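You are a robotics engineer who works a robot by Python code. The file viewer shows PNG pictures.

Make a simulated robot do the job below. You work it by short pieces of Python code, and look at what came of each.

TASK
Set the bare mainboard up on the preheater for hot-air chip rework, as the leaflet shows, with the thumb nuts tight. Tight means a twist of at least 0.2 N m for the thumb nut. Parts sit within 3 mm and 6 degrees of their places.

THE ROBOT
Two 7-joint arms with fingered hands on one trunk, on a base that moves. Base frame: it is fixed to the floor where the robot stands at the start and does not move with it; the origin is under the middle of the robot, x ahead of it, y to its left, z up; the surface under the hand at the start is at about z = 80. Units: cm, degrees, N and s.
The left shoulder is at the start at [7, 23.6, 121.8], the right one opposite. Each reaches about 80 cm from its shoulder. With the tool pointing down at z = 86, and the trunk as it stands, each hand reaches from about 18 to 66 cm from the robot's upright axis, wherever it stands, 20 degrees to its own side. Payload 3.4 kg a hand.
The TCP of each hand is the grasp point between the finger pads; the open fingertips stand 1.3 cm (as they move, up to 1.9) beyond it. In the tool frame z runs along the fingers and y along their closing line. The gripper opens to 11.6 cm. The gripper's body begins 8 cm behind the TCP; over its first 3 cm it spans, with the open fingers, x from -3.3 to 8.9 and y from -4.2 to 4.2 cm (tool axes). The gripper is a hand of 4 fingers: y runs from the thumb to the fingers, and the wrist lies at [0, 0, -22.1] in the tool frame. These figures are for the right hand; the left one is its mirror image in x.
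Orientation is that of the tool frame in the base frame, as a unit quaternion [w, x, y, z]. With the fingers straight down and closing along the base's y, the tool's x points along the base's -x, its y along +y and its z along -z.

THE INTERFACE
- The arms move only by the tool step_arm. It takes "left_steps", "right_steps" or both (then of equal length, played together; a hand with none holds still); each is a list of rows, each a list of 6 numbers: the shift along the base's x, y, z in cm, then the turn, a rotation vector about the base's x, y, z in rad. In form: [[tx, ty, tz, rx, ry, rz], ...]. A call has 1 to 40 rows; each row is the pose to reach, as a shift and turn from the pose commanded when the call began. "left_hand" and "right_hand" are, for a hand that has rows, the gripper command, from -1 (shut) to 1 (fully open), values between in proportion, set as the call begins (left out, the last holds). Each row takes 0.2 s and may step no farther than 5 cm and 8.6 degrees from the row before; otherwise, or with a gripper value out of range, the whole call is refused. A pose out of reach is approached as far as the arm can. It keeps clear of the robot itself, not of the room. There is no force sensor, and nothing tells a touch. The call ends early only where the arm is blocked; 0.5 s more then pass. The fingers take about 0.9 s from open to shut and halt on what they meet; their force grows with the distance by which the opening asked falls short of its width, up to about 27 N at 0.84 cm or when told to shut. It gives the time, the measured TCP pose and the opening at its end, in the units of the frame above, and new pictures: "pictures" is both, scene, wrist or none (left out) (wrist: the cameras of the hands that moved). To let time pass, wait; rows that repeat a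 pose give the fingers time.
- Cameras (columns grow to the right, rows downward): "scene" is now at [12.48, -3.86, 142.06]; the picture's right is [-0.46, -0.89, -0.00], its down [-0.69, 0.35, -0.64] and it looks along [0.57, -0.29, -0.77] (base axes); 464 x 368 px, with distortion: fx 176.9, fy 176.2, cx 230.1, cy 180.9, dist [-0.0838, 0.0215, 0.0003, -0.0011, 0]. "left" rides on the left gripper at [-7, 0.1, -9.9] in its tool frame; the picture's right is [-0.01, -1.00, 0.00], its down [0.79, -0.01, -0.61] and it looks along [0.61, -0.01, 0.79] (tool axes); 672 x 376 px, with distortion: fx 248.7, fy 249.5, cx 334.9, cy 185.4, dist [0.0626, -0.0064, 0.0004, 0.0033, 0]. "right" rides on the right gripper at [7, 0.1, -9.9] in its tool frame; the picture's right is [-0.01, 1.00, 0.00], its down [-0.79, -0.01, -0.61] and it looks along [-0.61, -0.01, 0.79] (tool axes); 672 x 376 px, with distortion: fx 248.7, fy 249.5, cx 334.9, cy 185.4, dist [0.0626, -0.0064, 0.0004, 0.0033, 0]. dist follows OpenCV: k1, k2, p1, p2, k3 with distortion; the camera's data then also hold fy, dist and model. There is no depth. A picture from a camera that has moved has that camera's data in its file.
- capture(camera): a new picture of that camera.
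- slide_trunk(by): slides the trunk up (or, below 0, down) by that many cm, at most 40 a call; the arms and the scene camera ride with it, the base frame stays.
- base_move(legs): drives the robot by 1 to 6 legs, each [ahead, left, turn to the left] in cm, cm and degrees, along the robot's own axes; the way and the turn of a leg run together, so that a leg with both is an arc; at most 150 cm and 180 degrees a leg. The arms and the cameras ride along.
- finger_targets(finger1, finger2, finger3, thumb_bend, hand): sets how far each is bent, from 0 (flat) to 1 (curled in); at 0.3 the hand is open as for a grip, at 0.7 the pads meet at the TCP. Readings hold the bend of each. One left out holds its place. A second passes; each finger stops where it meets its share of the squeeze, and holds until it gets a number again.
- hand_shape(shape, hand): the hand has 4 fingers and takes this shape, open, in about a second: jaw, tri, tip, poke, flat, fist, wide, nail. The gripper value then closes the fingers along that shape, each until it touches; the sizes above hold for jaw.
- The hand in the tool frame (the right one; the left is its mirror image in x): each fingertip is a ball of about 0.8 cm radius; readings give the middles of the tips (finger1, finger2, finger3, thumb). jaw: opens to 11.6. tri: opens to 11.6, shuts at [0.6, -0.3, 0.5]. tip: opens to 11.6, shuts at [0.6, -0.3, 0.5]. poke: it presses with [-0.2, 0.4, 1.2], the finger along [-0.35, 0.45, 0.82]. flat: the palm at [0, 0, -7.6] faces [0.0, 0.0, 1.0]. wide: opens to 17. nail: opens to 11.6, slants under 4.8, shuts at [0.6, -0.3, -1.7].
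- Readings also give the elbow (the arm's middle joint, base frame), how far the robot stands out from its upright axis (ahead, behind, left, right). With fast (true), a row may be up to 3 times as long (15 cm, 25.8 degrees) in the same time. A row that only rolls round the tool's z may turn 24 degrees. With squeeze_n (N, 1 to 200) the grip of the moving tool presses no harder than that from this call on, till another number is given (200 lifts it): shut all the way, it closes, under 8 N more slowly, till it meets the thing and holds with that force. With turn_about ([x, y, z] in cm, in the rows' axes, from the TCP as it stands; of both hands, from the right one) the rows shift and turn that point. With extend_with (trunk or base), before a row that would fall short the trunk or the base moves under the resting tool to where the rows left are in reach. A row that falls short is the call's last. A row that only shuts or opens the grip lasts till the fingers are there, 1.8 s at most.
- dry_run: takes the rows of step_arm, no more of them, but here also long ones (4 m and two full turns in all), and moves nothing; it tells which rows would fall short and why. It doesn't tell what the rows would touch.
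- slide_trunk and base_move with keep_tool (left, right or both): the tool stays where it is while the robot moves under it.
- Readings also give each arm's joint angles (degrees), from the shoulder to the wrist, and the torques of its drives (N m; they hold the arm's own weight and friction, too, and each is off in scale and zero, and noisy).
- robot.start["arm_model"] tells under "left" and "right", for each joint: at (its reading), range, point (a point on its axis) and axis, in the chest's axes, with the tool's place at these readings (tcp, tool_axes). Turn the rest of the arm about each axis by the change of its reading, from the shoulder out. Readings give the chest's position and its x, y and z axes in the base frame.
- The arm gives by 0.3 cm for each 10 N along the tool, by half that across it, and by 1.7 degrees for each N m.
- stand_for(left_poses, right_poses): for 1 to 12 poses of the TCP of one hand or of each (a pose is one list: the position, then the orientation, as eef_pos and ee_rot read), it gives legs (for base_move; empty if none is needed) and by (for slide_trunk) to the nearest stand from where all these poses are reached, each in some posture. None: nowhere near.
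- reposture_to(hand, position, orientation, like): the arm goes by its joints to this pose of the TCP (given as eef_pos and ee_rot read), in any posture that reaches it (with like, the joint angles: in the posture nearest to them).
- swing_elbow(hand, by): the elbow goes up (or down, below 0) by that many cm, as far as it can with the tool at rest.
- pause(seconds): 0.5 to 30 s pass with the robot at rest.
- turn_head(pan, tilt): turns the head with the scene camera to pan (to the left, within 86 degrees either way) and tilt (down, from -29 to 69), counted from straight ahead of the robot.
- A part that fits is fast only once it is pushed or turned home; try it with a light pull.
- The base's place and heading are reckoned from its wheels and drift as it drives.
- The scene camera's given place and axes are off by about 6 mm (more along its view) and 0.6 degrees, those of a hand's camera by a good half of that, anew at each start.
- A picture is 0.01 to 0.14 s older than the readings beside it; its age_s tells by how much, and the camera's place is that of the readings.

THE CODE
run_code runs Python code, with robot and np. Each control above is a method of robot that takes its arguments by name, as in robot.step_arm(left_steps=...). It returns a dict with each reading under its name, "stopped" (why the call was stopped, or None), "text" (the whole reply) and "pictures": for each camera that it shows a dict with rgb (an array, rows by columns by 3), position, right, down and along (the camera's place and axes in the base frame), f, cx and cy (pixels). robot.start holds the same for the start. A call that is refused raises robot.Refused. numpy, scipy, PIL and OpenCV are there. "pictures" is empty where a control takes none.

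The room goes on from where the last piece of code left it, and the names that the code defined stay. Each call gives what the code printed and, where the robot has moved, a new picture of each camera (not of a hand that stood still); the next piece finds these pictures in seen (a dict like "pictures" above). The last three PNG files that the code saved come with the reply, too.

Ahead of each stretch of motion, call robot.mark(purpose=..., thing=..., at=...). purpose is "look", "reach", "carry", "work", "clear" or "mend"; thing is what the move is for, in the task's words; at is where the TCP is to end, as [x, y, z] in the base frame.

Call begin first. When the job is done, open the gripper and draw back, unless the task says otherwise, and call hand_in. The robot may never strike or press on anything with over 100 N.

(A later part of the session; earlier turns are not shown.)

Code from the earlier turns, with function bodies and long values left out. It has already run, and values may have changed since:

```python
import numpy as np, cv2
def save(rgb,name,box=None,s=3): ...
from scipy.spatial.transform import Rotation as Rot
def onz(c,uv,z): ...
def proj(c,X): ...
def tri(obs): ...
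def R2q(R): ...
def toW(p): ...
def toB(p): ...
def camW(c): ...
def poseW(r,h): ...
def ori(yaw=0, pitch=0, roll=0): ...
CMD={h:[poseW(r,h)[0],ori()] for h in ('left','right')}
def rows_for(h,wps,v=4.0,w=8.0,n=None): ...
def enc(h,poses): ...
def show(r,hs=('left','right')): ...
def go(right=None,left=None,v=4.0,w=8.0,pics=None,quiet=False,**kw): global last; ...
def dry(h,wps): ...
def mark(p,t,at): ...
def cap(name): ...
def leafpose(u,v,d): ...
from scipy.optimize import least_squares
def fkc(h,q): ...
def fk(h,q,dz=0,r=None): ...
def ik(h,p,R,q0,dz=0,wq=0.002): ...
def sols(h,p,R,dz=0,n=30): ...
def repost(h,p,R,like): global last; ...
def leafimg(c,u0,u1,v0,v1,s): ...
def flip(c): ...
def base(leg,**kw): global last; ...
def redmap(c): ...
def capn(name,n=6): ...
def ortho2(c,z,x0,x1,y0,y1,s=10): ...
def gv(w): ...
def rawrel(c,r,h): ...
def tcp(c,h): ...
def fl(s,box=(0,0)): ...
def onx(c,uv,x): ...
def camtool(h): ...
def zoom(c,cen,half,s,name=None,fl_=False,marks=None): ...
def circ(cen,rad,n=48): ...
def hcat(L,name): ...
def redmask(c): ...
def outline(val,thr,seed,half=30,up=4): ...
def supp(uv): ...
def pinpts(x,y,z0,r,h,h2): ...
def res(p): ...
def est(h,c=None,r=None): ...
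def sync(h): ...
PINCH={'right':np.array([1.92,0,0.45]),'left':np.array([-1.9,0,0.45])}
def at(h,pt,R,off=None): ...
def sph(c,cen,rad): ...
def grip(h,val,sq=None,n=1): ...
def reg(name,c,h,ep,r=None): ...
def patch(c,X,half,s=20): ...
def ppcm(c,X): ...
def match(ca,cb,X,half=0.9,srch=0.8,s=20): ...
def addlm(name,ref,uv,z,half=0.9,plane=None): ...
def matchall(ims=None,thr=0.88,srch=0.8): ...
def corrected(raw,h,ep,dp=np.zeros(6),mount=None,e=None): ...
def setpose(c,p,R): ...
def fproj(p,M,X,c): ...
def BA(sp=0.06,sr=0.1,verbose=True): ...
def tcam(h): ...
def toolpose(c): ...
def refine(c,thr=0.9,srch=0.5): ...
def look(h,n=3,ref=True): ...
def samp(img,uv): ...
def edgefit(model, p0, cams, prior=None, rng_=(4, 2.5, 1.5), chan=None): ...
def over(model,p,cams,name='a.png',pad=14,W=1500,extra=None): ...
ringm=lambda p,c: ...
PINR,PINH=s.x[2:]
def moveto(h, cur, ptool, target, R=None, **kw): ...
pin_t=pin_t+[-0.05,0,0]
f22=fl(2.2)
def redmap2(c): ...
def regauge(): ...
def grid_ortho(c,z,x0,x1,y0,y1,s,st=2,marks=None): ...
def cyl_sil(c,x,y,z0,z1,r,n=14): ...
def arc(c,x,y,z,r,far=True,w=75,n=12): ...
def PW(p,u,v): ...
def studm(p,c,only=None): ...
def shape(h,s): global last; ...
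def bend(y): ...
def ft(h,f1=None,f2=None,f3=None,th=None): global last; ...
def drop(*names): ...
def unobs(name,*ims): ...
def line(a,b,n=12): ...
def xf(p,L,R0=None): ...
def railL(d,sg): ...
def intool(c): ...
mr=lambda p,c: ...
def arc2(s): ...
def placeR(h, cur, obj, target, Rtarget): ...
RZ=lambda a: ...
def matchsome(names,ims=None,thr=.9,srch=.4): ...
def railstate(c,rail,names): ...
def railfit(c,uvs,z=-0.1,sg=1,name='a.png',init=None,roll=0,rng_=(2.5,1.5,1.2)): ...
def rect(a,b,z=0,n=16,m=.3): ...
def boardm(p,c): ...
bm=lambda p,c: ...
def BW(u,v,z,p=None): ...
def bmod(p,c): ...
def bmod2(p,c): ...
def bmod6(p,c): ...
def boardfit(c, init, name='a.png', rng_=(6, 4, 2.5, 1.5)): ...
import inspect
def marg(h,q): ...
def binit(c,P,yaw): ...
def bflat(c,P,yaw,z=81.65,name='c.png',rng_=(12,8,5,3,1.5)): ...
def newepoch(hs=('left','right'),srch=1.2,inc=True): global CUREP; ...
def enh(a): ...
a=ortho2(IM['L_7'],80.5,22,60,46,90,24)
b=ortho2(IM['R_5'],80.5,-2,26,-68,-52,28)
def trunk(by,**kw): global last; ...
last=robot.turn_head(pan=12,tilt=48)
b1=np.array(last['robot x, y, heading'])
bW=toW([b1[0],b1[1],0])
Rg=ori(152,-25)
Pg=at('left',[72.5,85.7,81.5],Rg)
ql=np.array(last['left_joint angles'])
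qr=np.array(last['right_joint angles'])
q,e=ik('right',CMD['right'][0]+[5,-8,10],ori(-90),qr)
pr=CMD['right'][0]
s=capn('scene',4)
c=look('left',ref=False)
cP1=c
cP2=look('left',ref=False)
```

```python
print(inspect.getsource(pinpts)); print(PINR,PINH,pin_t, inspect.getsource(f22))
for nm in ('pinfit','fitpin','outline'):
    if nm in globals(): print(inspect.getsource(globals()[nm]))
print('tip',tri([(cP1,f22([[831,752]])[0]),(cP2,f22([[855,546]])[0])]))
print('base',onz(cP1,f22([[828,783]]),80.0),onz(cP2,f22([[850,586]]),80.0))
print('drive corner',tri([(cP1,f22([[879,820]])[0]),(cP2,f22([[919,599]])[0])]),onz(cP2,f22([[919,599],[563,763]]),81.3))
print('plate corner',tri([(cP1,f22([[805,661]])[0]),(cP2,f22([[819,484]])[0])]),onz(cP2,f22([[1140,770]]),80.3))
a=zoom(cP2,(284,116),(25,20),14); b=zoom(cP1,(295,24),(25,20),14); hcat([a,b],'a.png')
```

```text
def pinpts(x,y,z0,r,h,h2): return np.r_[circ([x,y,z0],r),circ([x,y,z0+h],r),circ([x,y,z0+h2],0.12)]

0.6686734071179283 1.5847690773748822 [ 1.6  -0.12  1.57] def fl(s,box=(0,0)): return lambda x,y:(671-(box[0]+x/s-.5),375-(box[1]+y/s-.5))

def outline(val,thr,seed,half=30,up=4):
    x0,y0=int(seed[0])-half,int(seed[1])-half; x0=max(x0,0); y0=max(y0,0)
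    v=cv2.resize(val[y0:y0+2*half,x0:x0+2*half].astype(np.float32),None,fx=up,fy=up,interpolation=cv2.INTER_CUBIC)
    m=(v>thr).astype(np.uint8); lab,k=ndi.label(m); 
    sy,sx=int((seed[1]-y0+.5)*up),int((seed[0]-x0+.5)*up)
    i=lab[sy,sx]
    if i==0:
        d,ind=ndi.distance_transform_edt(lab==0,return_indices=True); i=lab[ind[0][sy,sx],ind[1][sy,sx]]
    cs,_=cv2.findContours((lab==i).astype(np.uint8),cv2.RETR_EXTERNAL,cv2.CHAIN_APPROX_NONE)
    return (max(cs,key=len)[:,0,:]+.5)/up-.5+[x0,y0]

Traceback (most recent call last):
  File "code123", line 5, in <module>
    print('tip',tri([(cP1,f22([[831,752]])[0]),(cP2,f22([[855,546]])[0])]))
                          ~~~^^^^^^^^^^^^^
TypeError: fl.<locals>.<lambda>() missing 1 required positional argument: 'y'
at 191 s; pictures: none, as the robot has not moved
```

```python
F=lambda *pts: np.array([f22(*p) for p in pts])
print('tip',tri([(cP1,F((831,752))[0]),(cP2,F((855,546))[0])]))
print('base',onz(cP1,F((828,783)),80.0),onz(cP2,F((850,586)),80.0))
print('drive corner',tri([(cP1,F((879,820))[0]),(cP2,F((919,599))[0])]),onz(cP2,F((919,599),(563,763)),81.3))
print('plate corner',tri([(cP1,F((805,661))[0]),(cP2,F((819,484))[0])]),onz(cP2,F((1140,770)),80.3))
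from scipy.spatial import ConvexHull
def hull_dist(P,Q):
    # signed distance of points Q to the convex hull of P (px)
    H=ConvexHull(P).equations; return (Q@H[:,:2].T+H[:,2]).max(1)
def pinfit(cs,X0,z0=80.0,thr=None,name='a.png'):
    O=[]
    for c in cs:
        seed=proj(c,np.array([[X0[0],X0[1],z0+1]]))[0]; v=redmask(c); vs=cv2.GaussianBlur(v.astype(np.float32),(0,0),1)
        x,y=int(seed[0]),int(seed[1]); w=vs[max(y-12,0):y+12,x-12:x+12]; j=np.unravel_index(w.argmax(),w.shape); seed=np.array([x-12+j[1],max(y-12,0)+j[0]])
        O.append(outline(v,thr or 0.85,seed,40)[::3])
    f=lambda p: np.concatenate([hull_dist(proj(c,pinpts(p[0],p[1],z0,PINR,PINH,2.2)),o) for c,o in zip(cs,O)])
    s=least_squares(f,X0[:2],loss='soft_l1'); print('pin',s.x,np.abs(s.fun).mean())
    T=[]
    for c,o in zip(cs,O):
        P=proj(c,pinpts(*s.x,z0,PINR,PINH,2.2)); h=P[ConvexHull(P).vertices]; T.append(zoom(c,h.mean(0),(36,30),9,marks=[(np.r_[h,h[:1]],(0,255,0),'l'),(o,(0,255,255),'l')]))
    hcat(T,name); return s.x
pB=pinfit([cP1,cP2],onz(cP2,F((850,586)),80.0)[0])
```

```text
tip (array([72.73, 84.71, 81.79]), [0.13, 0.13])
base [[72.42 85.14 80.  ]] [[72.29 84.94 80.  ]]
drive corner (array([68.99, 84.76, 82.21]), [0.1, 0.1]) [[69.52 83.92 81.3 ]
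 [69.62 97.3  81.3 ]]
plate corner (array([78.93, 82.14, 80.39]), [0.14, 0.14]) [[62.34 82.06 80.3 ]]
pin [72.36 84.99] 0.8690702999150377
at 191 s; pictures: a.png
```

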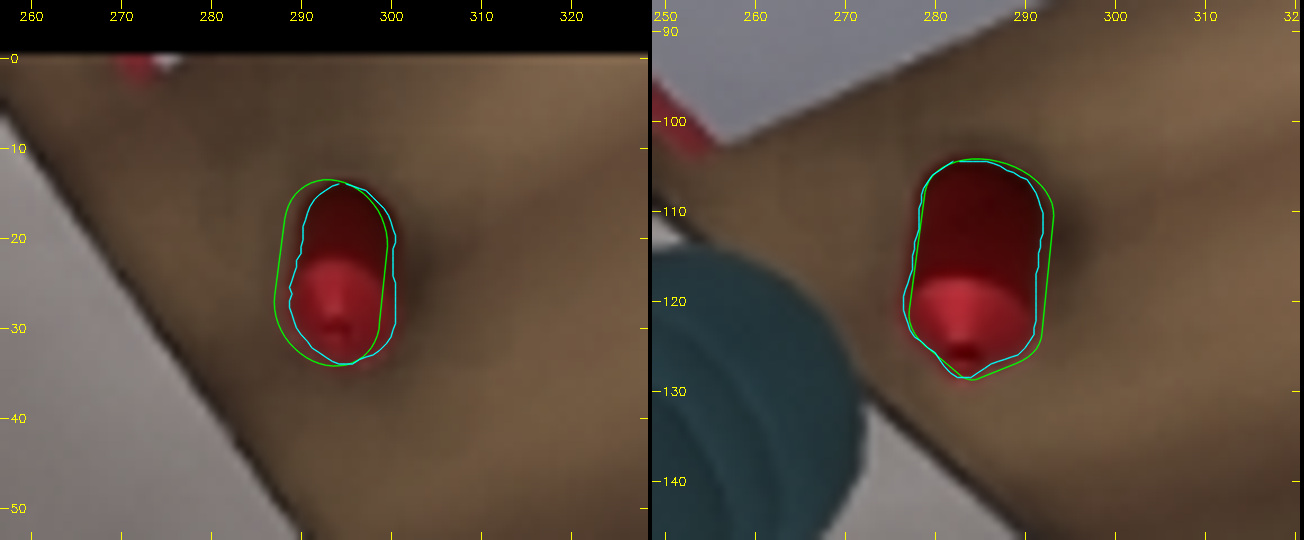

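```python
Rg=ori(142,-27)
mark('reach','support pin',at('left',[pB[0],pB[1],81.05],Rg))
wp=moveto('left',cP2,PINCH['left'],[pB[0]-0.5,pB[1]+0.6,84.3],Rg)
dry('left',[wp])
go(left=[wp],v=2.5,left_hand=gv(2.9))
cP3=look('left',ref=False); save(flip(cP3),'b.png',None,2.2)
pB=pinfit([cP3],pB); print(last['left_fingertips'])
s=capn('scene',3); zoom(s,(200,175),(60,50),9,'c.png')
```

```text
every row is in reach
left fingertips at the last pose, as now bent (base frame): [[102.7, 59.6, 84.2], [105.0, 57.2, 86.0], [109.8, 61.7, 86.0], [107.5, 64.1, 84.2]]
left pos [73.29 84.69 85.52] err [-0.36  0.13 -0.33] rot err [-0.03 -0.28  0.32] w 2.86 bend [0.6, 0.6, 0.6, 0.6] J [63.8, 32.7, -77.6, 64.4, -105.4, 51.8, 81.8]
L_63 tcp [73.25 84.82 85.42] -cmd [-0.4   0.26 -0.43] [ 0.13 -0.17  0.38] fit None
pin [72.44 85.08] 0.617475233665728
[[-1.88, 2.31, 0.42], [1.97, 2.19, 0.48], [1.89, -2.26, 0.49], [-1.93, -2.21, 0.52]]
c.png origin 140 125 scale 9
at 192 s; pictures: scene, left, b.png, a.png, c.png
```

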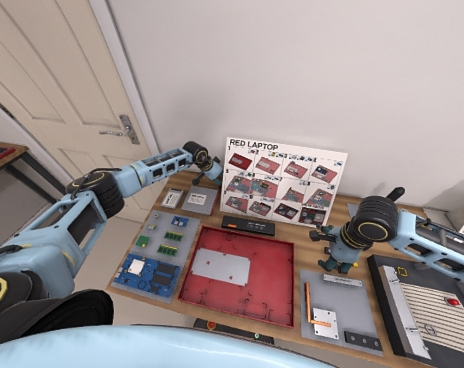

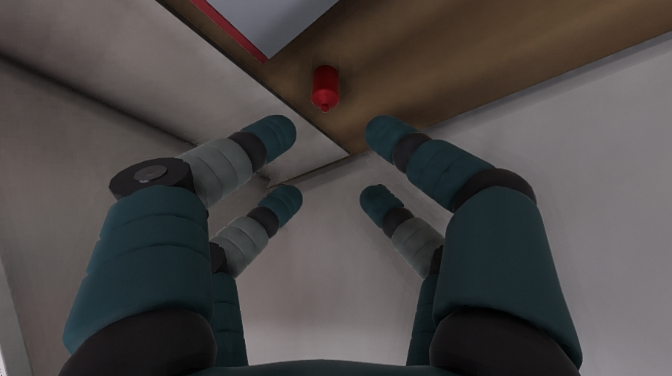

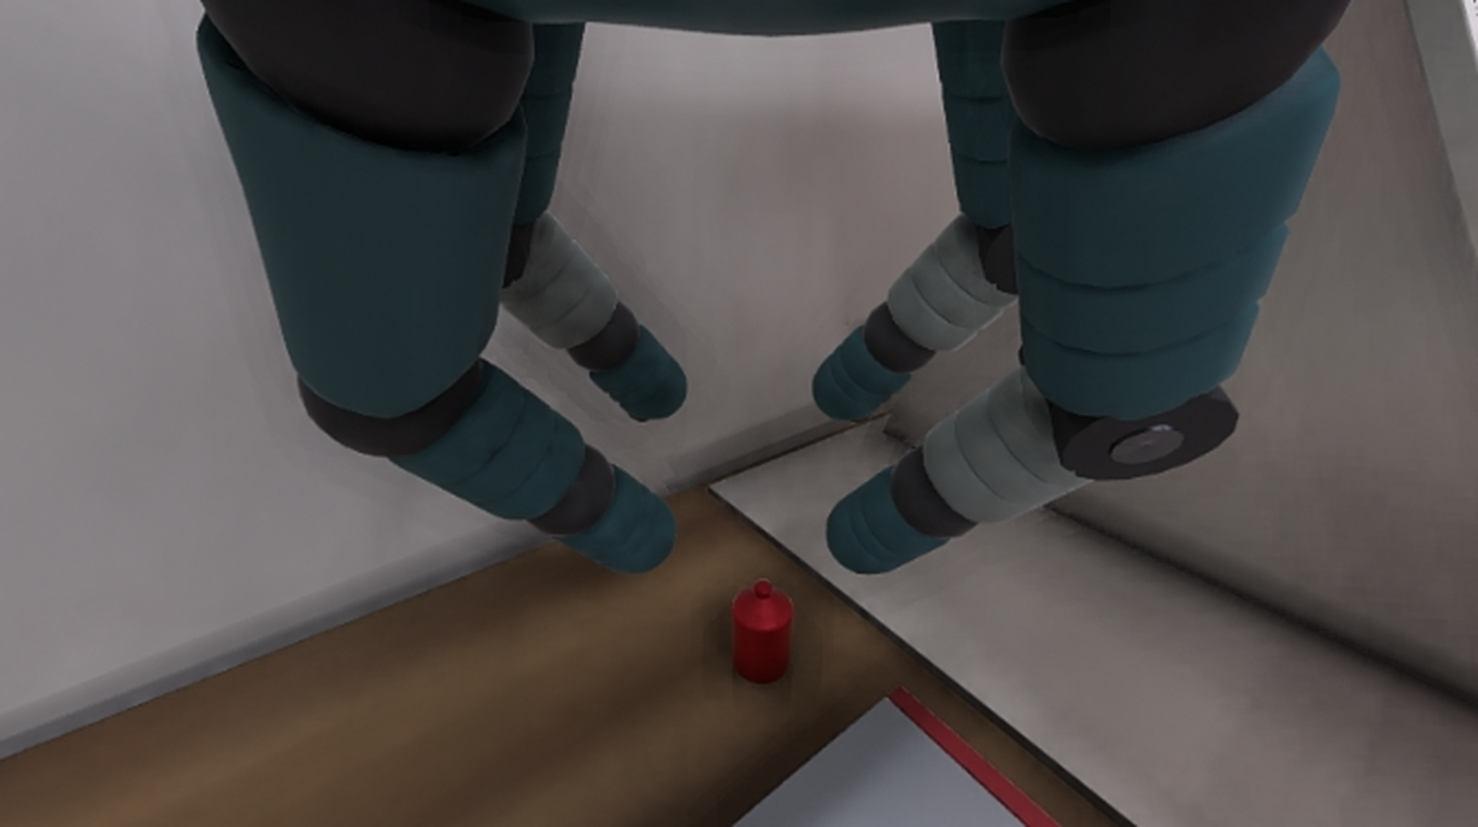

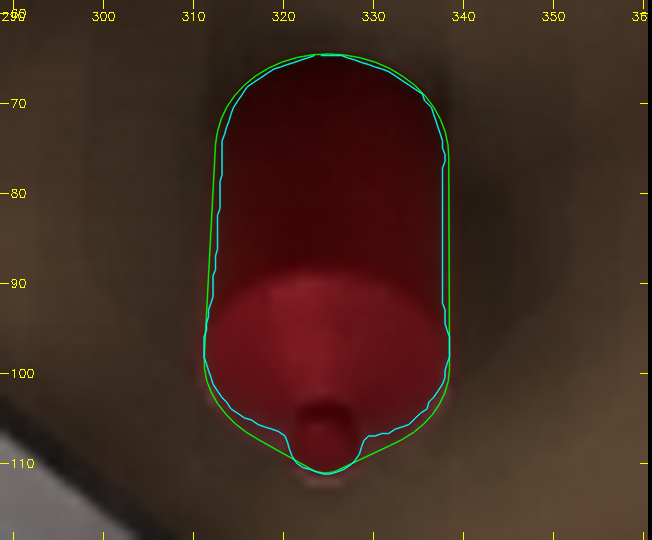

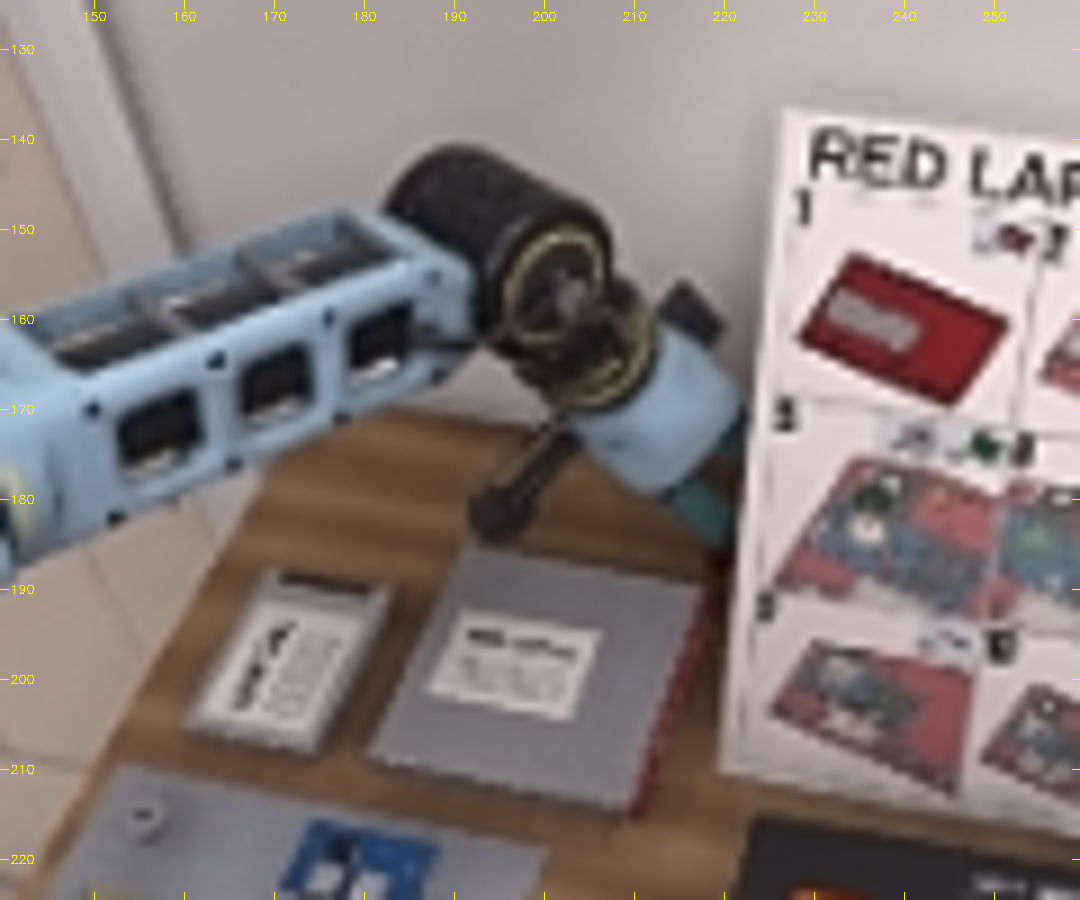

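```python
wp=moveto('left',cP3,PINCH['left'],[pB[0],pB[1],81.1],Rg)
go(left=[(wp[0]+[0,0,1.6],wp[1]),wp],v=1.7)
cP4=look('left',ref=False); pB=pinfit([cP4],pB)
pt,Rt=toolpose(cP4); print('pinch W',pt+Rt.apply(PINCH['left']),'pin in tool',Rt.inv().apply([pB[0],pB[1],81.1]-pt))
save(flip(cP4),'b.png',None,2.2)
```

```text
left pos [73.79 83.92 82.48] err [-0.23  0.02 -0.31] rot err [-0.16 -0.25  0.11] w 2.86 bend [0.6, 0.6, 0.6, 0.6] J [61.3, 28.4, -77.6, 57.3, -104.4, 48.2, 77.6]
L_64 tcp [73.45 84.14 82.37] -cmd [-0.56  0.24 -0.42] [-0.18 -0.25  0.11] fit None
pin [72.39 85.09] 0.5284188942728459
pinch W [72.29 85.06 81.1 ] pin in tool [-1.85 -0.09  0.47]
at 193 s; pictures: scene, left, a.png, b.png
```

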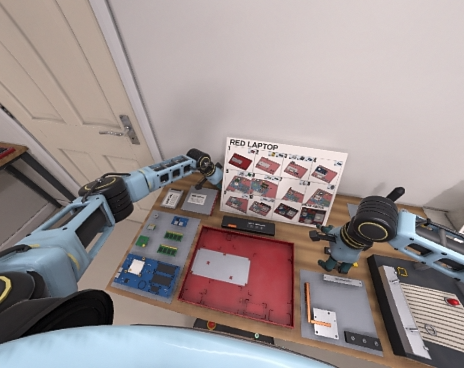

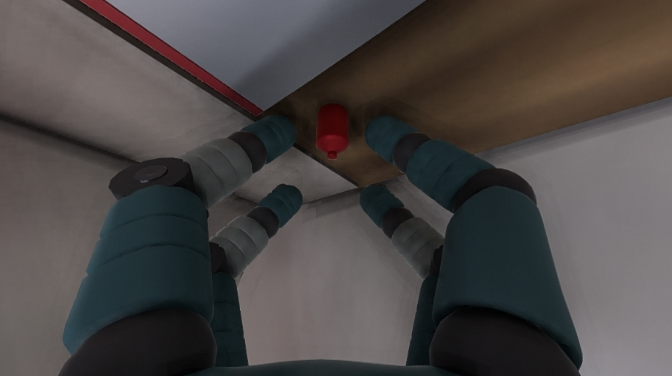

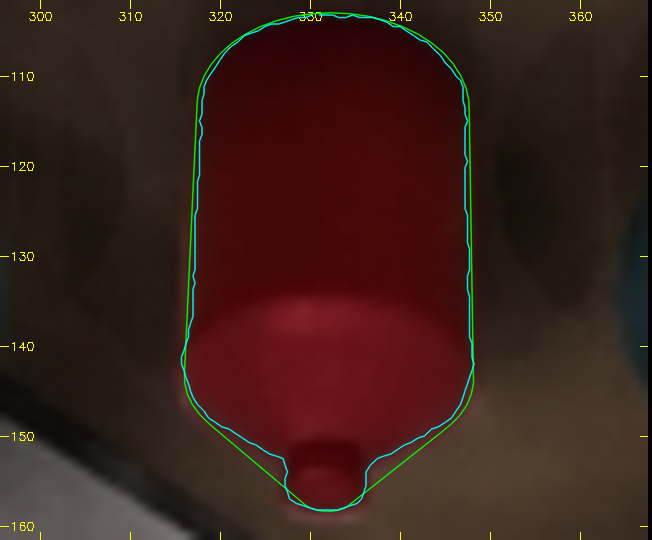

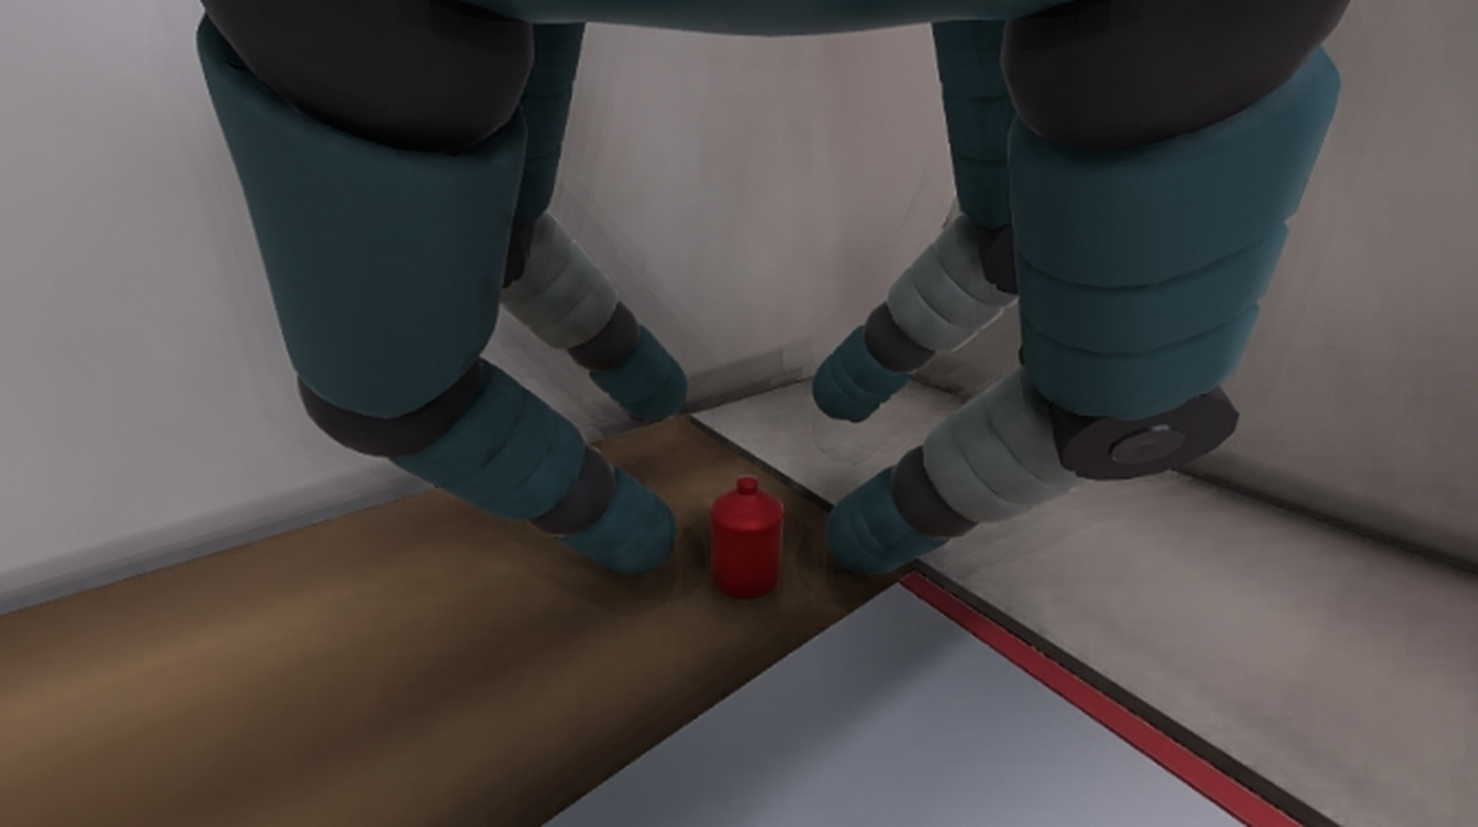

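```python
grip('left',-1,14)
cP5=look('left',ref=False); pB2=pinfit([cP5],pB)
pt,Rt=toolpose(cP5); pinB=(Rt.inv().apply([pB2[0],pB2[1],80.0]-pt),Rt.inv()); print(pinB[0])
save(flip(cP5),'b.png',None,2.2)
```

```text
left pos [73.8  83.93 82.47] err [-0.21  0.03 -0.32] rot err [-0.16 -0.25  0.11] w 0.48 bend [0.66, 0.7, 0.71, 0.67] J [61.3, 28.4, -77.6, 57.3, -104.5, 48.2, 77.7]
[[-1.87, 1.38, 0.45], [1.85, 0.65, 0.49], [1.86, -0.56, 0.51], [-1.92, -1.29, 0.47]]
L_65 tcp [73.47 84.15 82.35] -cmd [-0.55  0.26 -0.44] [-0.14 -0.26  0.16] fit None
pin [72.33 85.01] 0.6780399737838252
[-2.34  0.03  1.44]
at 195 s; pictures: scene, left, a.png, b.png
```

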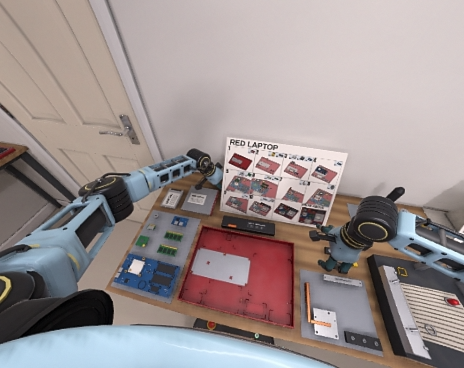

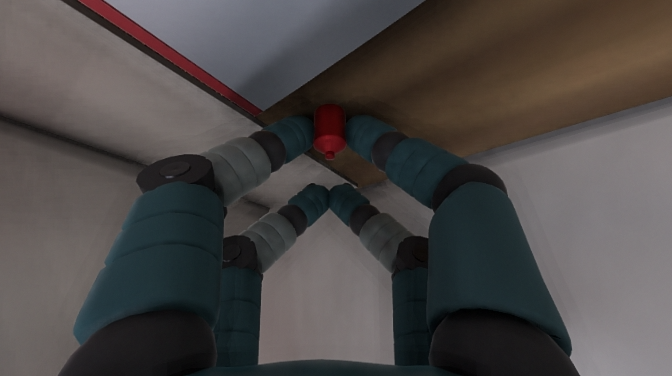

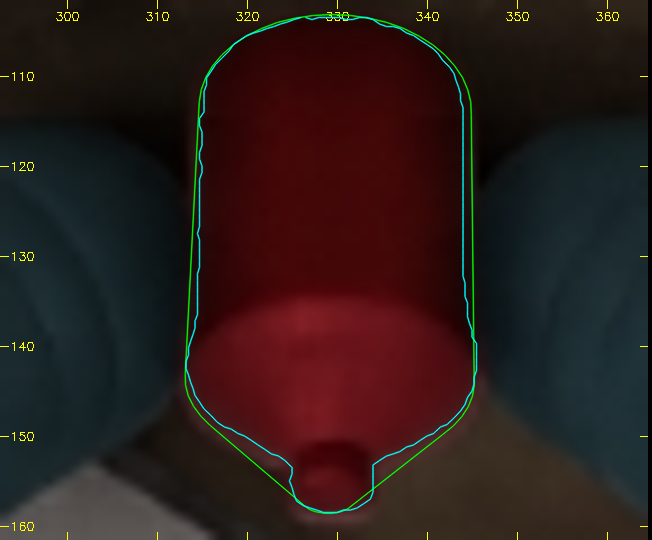

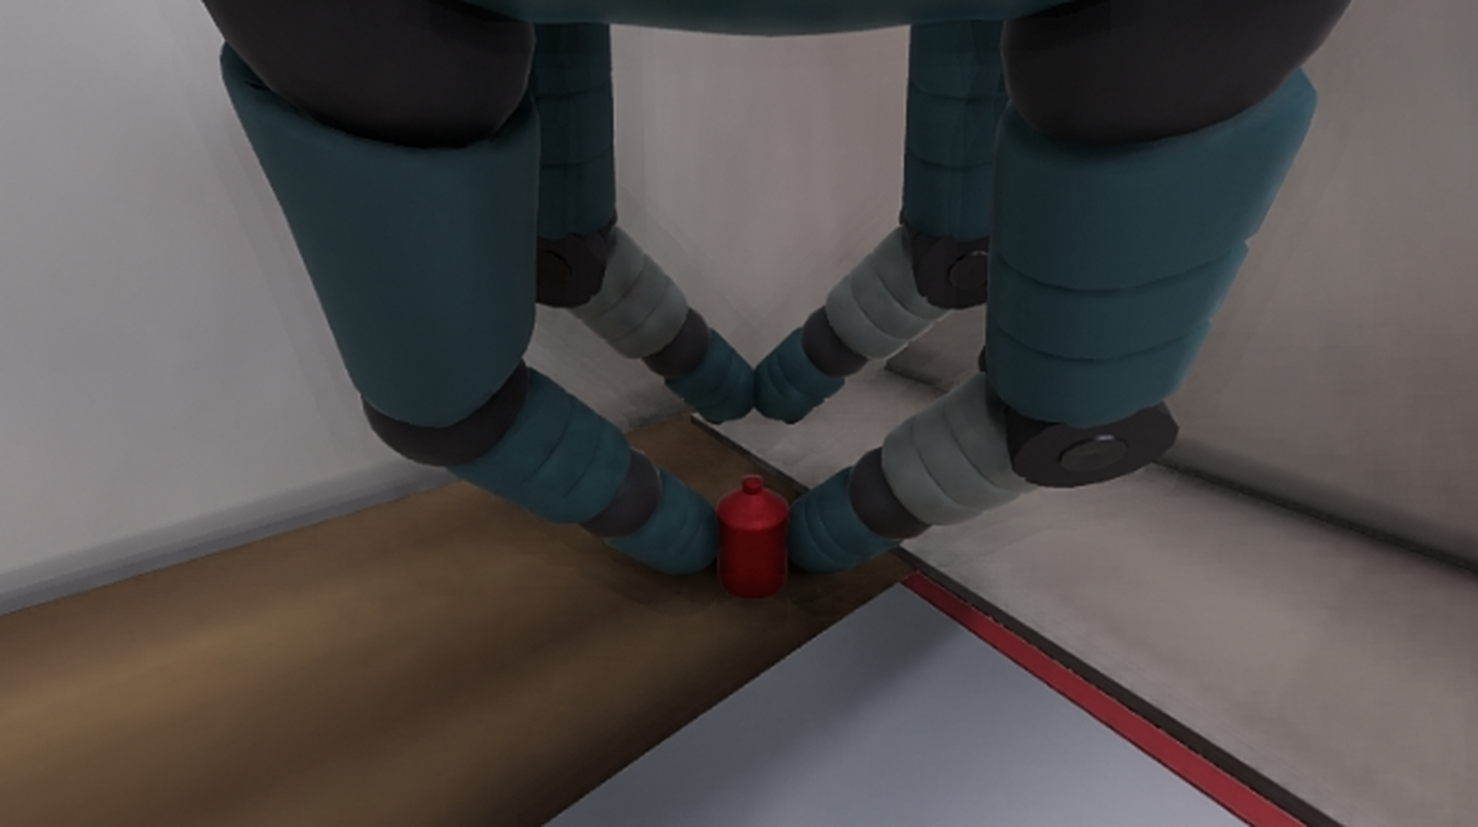

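```python
mark('carry','support pin',at('left',[32.6,17.3,85.55],Rg))
p,R=CMD['left']
wl=[(p+[-0.3,0.5,3.2],R,1.6),(p+[-6,6,9],R,3.5),(at('left',[50.5,87.5,92.3],Rg),R,4)]
dry('left',wl)
go(left=wl)
c=look('left',ref=False); zoom(c,(330,130),(60,45),8,'a.png',marks=[(proj(intool(c),pinB[1].apply(pinpts(0,0,0,PINR,PINH,2.2))+pinB[0]),(0,255,0),'l')])
print(last['left_fingertips'])
```

```text
every row is in reach
left fingertips at the last pose, as now bent (base frame): [[82.7, 66.5, 92.0], [85.5, 64.4, 93.7], [86.5, 65.3, 93.7], [84.7, 68.2, 91.9]]
left pos [51.2  86.73 92.94] err [-0.48  0.15 -0.62] rot err [-0.08 -0.39  0.15] w 0.57 bend [0.67, 0.71, 0.72, 0.67] J [55.6, 74.1, -75.2, 132.3, -120.0, 57.1, 113.8]
L_66 tcp [50.99 86.77 92.88] -cmd [-0.68  0.18 -0.68] [-0.11 -0.24  0.21] fit None
a.png origin 270 85 scale 8
[[-1.9, 1.21, 0.47], [1.9, 0.65, 0.38], [1.91, -0.3, 0.42], [-1.88, -1.22, 0.38]]
at 197 s; pictures: scene, left, a.png
```

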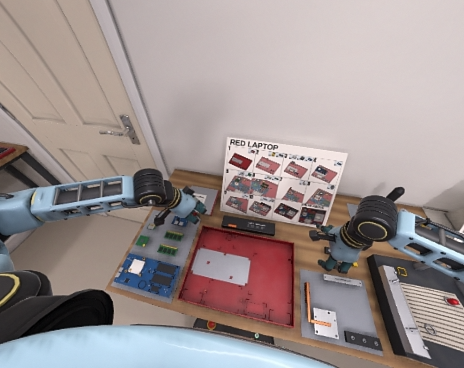

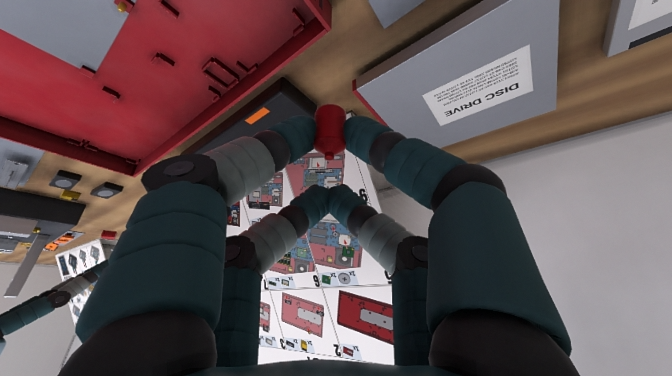

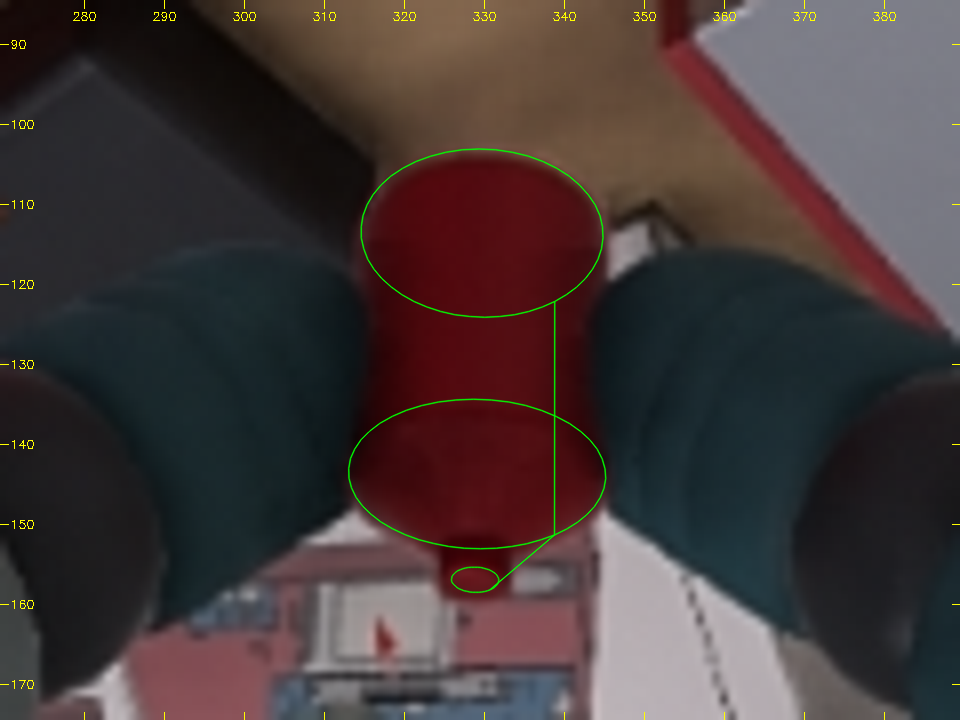

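```python
def base(legs,**kw):
    global last
    if not isinstance(legs[0],(list,tuple)): legs=[legs]
    b0=np.array(last['robot x, y, heading']); r=robot.base_move(legs=[[float(x) for x in l] for l in legs],**kw); last=r
    b1=np.array(r['robot x, y, heading']); print(r['stopped'],b0,b1,'W',toW([b1[0],b1[1],0]),b1[2]+9.1)
    dR=Rot.from_euler('z',b1[2]-b0[2],degrees=True); a0=toW([*b0[:2],0]); a1=toW([*b1[:2],0])
    for h in CMD:
        if kw.get('keep_tool') not in (h,'both'): CMD[h]=[a1+dR.apply(CMD[h][0]-a0),dR*CMD[h][1]]
    show(r); return r
base([[-13.7,-15,0],[0,-54.3,0]])
last=robot.turn_head(pan=-5,tilt=56)
cs=newepoch(srch=2.0)
save(flip(cs[0]),'a.png',None,2.2)
```

```text
None [40.37 54.3  -9.2 ] [ 15.13 -12.67  -9.1 ] W [-4.88 -2.32  0.  ] 0.0
left pos [37.26 16.72 92.93] err [-0.05  0.19 -0.63] rot err [-0.13 -0.35  0.3 ] w 0.57 bend [0.68, 0.71, 0.72, 0.66] J [55.7, 74.1, -75.2, 132.2, -119.7, 57.1, 113.7]
right pos [ 29.87 -23.96  92.25] err [-0.05  0.28  0.25] rot err [0.15 0.17 0.33] w 9.36 bend [0.01, 0.0, 0.65, 0.65] J [61.4, 68.1, -77.5, 132.5, 72.9, -86.3, 63.5]
L_67 tcp [37.16 16.85 92.97] -cmd [-0.15  0.31 -0.59] [-0.07 -0.16  0.28] fit None
R_68 tcp [ 29.83 -23.84  92.15] -cmd [-0.09  0.39  0.15] [0.24 0.08 0.29] fit None
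[ 0.6  -0.41 -0.02 -0.03 -0.01  0.81] [('L_67', 2, np.float64(1.21)), ('R_68', 4, np.float64(0.49))]
[ 0.59 -0.34 -0.03 -0.07 -0.    0.78] [('L_67', 17, np.float64(0.25)), ('R_68', 4, np.float64(1.37))]
at 203 s; pictures: scene, right, left, a.png
```

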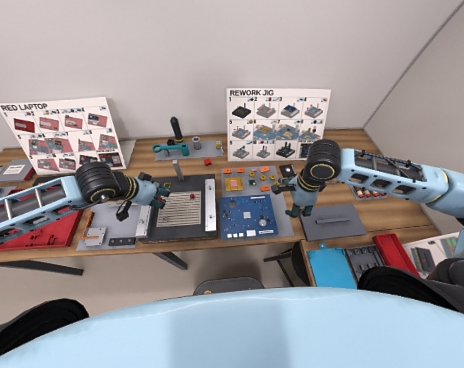

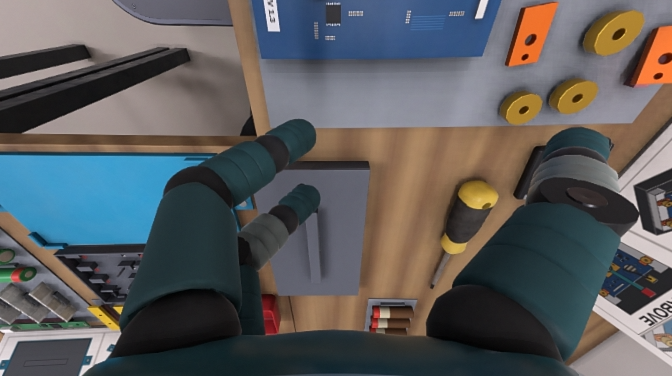

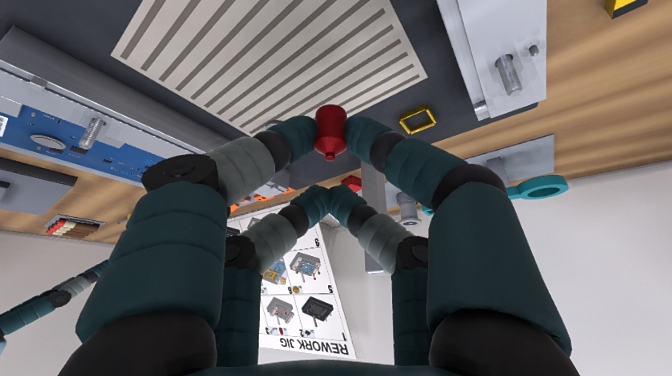

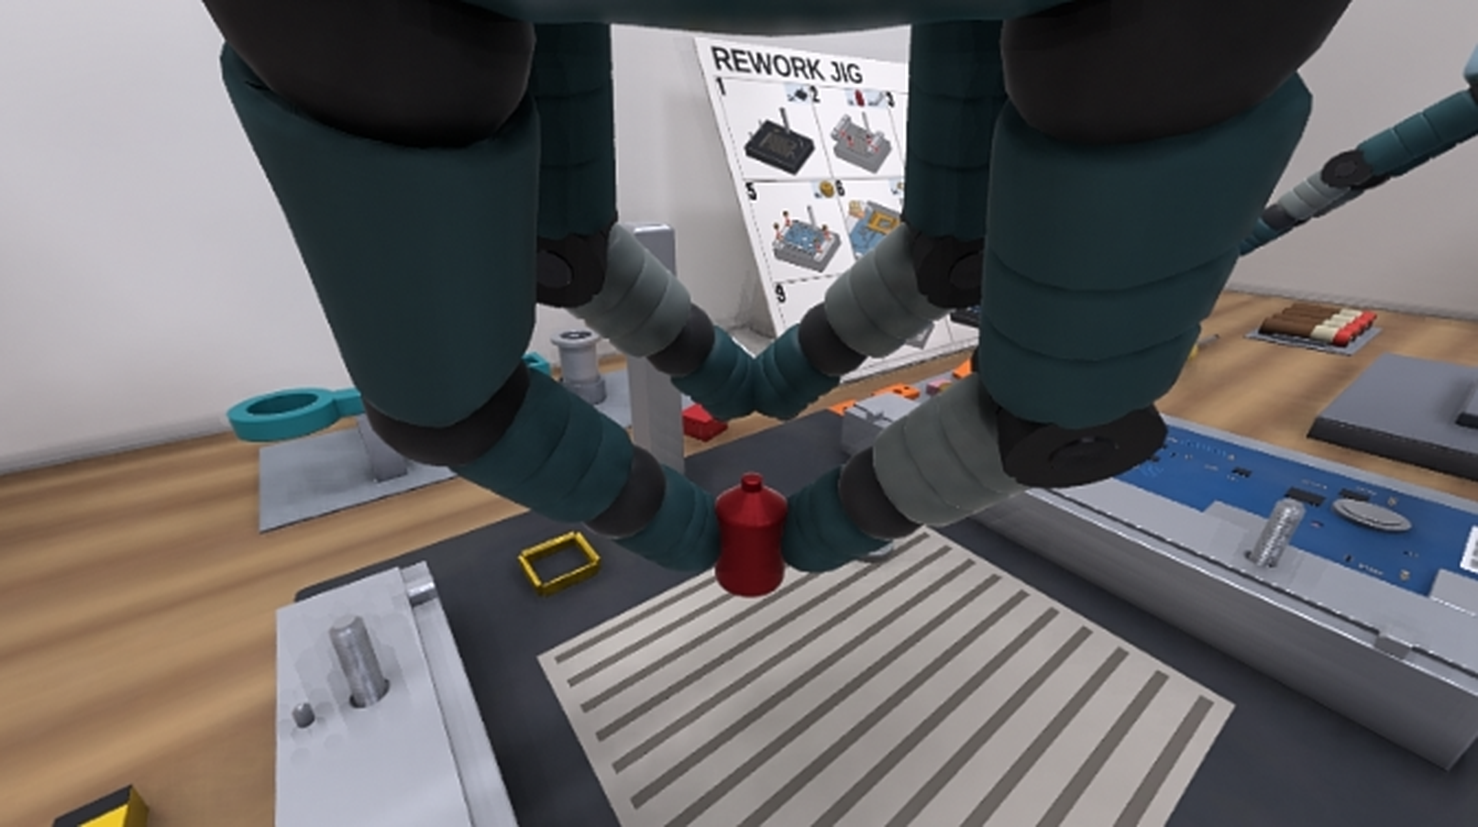

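```python
c=cs[0]
wp=placeR('left',c,pinB,[32.55,17.2,86.3],RZ(0.0))
dry('left',[wp])
go(left=[wp],v=2.5)
c=look('left')
mod=lambda p,c_: [circ([p[0],p[1],p[2]],p[3]),circ([p[0],p[1],p[2]],p[4])]
zoom(c,(330,95),(70,70),7,'a.png',marks=[(proj(c,L),(0,255,0),'l') for L in mod([32.49,17.11,84.7,0.75,1.0],c)]+[(proj(intool(c),pinB[1].apply(circ([0,0,0],PINR))+pinB[0]),(0,255,255),'l')])
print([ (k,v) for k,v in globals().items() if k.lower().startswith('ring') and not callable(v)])
```

```text
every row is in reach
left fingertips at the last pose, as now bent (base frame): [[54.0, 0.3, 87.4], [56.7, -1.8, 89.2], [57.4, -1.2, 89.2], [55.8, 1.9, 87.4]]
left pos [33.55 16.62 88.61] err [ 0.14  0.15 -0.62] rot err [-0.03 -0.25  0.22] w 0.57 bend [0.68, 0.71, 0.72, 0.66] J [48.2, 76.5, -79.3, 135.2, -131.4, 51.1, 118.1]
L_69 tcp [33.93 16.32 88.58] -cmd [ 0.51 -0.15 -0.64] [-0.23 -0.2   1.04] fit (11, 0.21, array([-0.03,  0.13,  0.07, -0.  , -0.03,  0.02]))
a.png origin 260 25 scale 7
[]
at 204 s; pictures: scene, left, a.png
```

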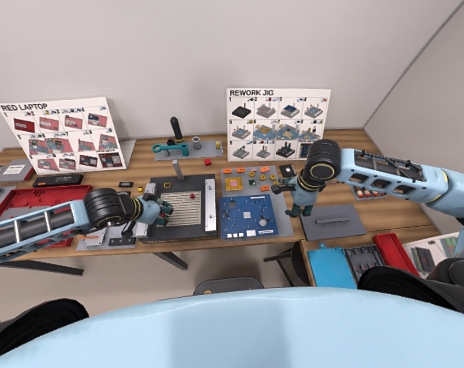

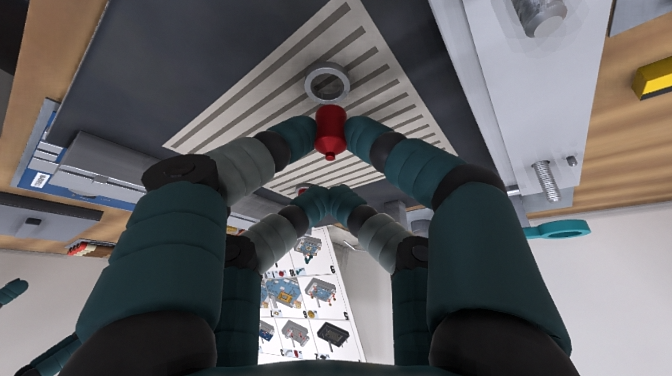

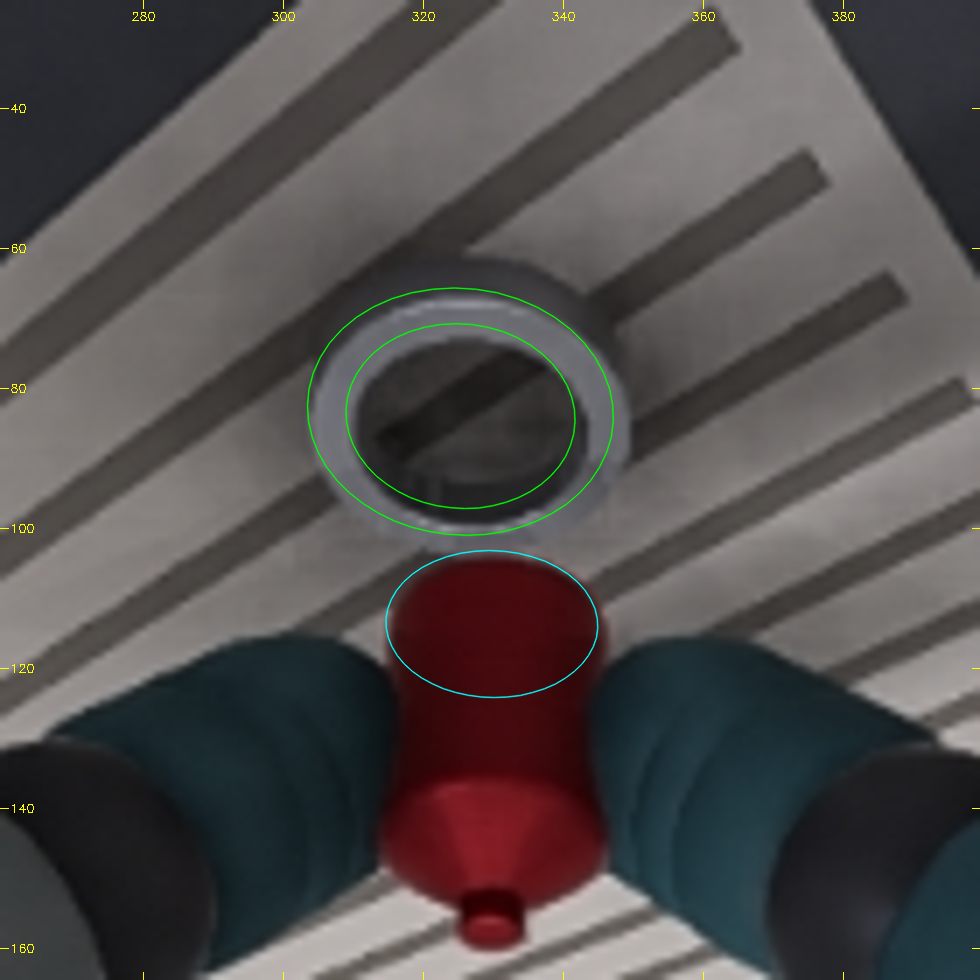

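```python
def facing(c,cen,r,half=75,n=24,sign=1):
    a0=np.arctan2(*(sign*(c['position'][:2]-np.array(cen[:2])))[::-1]); a=a0+np.radians(np.linspace(-half,half,n))
    return np.c_[cen[0]+r*np.cos(a),cen[1]+r*np.sin(a),np.full(n,cen[2])]
rmod=lambda p,c_: [circ(p[:3],p[3]),facing(c_,p[:3],p[4],80),facing(c_,[p[0],p[1],84.44],p[4],60)]
pr_=edgefit(rmod,[32.52,17.15,84.8,0.755,1.0],[c],rng_=(3,2,1.2))
ct=intool(c); Rp=pinB[1]
def pmod(p,c_):
    # pin in the tool frame: base arc, shoulder arc and nose
    R=Rot.from_rotvec(np.radians([p[3],p[4],0]))*Rp; o=p[:3]; cl_={'position':R.inv().apply(c_['position']-o)}
    L=[facing(cl_,[0,0,0],PINR,80),facing(cl_,[0,0,PINH],PINR,75),facing(cl_,[0,0,PINH],PINR,60,sign=-1)[[0,1,2,3,4,5,6]],facing(cl_,[0,0,PINH],PINR,60,sign=-1)[-7:],facing(cl_,[0,0,2.2],0.19,80,10,-1)]
    return [R.apply(l)+o for l in L]
pp=edgefit(pmod,np.r_[pinB[0],0,0],[ct],prior=[.03,.2,.03,3,3],rng_=(2.5,1.5,1.2))
zoom(c,(330,105),(60,60),8,'a.png',marks=[(proj(c,L),(0,255,0),'l') for L in rmod(pr_,c)]+[(proj(ct,L),(0,255,255),'l') for L in pmod(pp,ct)])
pt,Rt=toolpose(c); print('pin base W',pt+Rt.apply(pp[:3]),'axis',(Rt*Rot.from_rotvec(np.radians([pp[3],pp[4],0]))*Rp).apply([0,0,1]))
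```

```text
edgefit [32.57 17.14 84.8   0.76  1.05] rms 0.17
edgefit [-2.31 -0.02  1.42  0.45 -0.53] rms 0.31
a.png origin 270 45 scale 8
pin base W [32.83 17.19 86.26] axis [ 0.   -0.01  1.  ]
at 204 s; pictures: a.png
```

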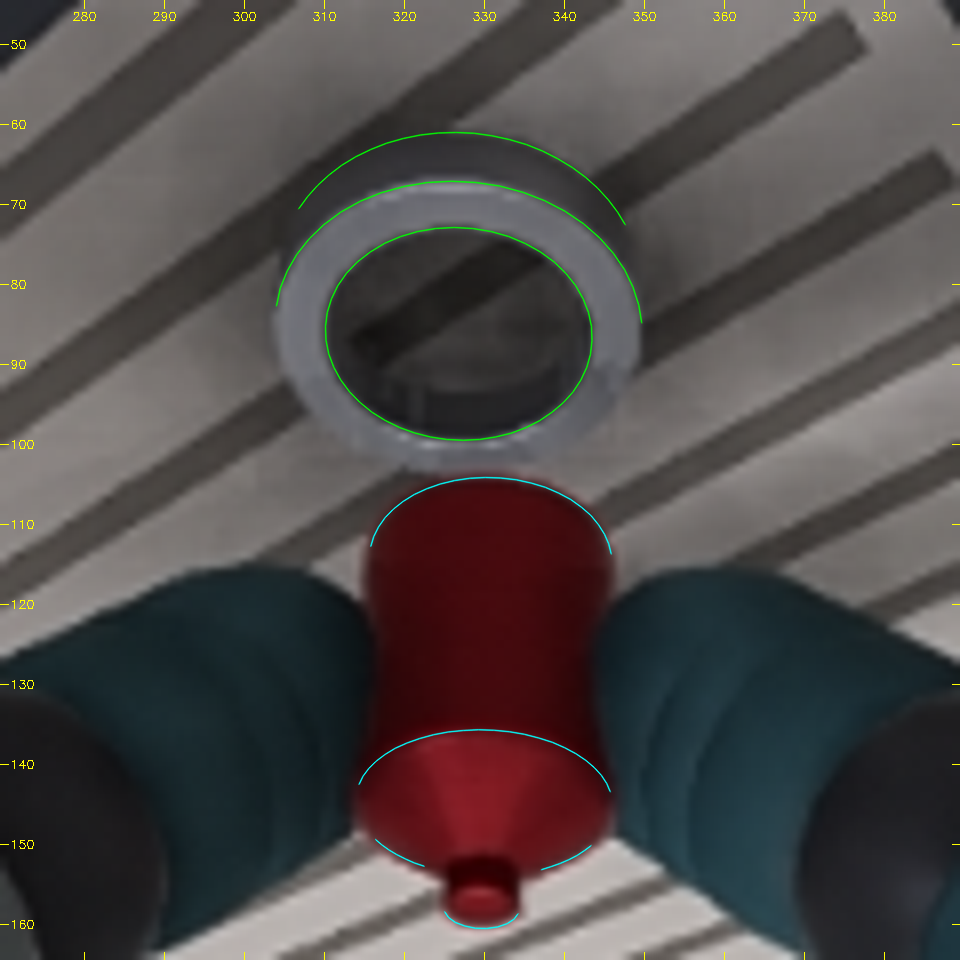

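```python
pinB=(pp[:3].copy(),Rot.from_rotvec(np.radians([pp[3],pp[4],0]))*Rp)
wp=moveto('left',c,pinB[0],[32.57,17.14,85.05])
go(left=[wp],v=1.3)
c=look('left')
rm2=lambda p,c_: [facing(c_,[p[0],p[1],84.8],1.05,85),facing(c_,[p[0],p[1],84.44],1.05,60),facing(c_,[p[0],p[1],84.8],0.76,70)]
r2=edgefit(rm2,[32.57,17.14],[c],rng_=(3,2,1.2))
ct=intool(c)
zoom(c,(330,115),(50,50),10,'a.png',marks=[(proj(c,L),(0,255,0),'l') for L in rm2(r2,c)]+[(proj(ct,L),(0,255,255),'l') for L in pmod(pp,ct)])
pt,Rt=toolpose(c); print('pin base W',pt+Rt.apply(pinB[0]))
```

```text
left pos [33.31 16.53 87.31] err [ 0.15  0.11 -0.71] rot err [-0.14 -0.22  0.2 ] w 0.57 bend [0.68, 0.71, 0.72, 0.66] J [46.5, 75.8, -80.2, 134.2, -134.0, 49.9, 119.0]
L_70 tcp [33.6  16.26 87.29] -cmd [ 0.44 -0.16 -0.72] [-0.31 -0.06  1.08] fit (8, 0.24, array([ 0.01,  0.08,  0.07,  0.02, -0.06,  0.03]))
edgefit [32.56 17.16] rms 0.26
a.png origin 280 65 scale 10
pin base W [32.49 17.13 84.97]
at 205 s; pictures: scene, left, a.png
```

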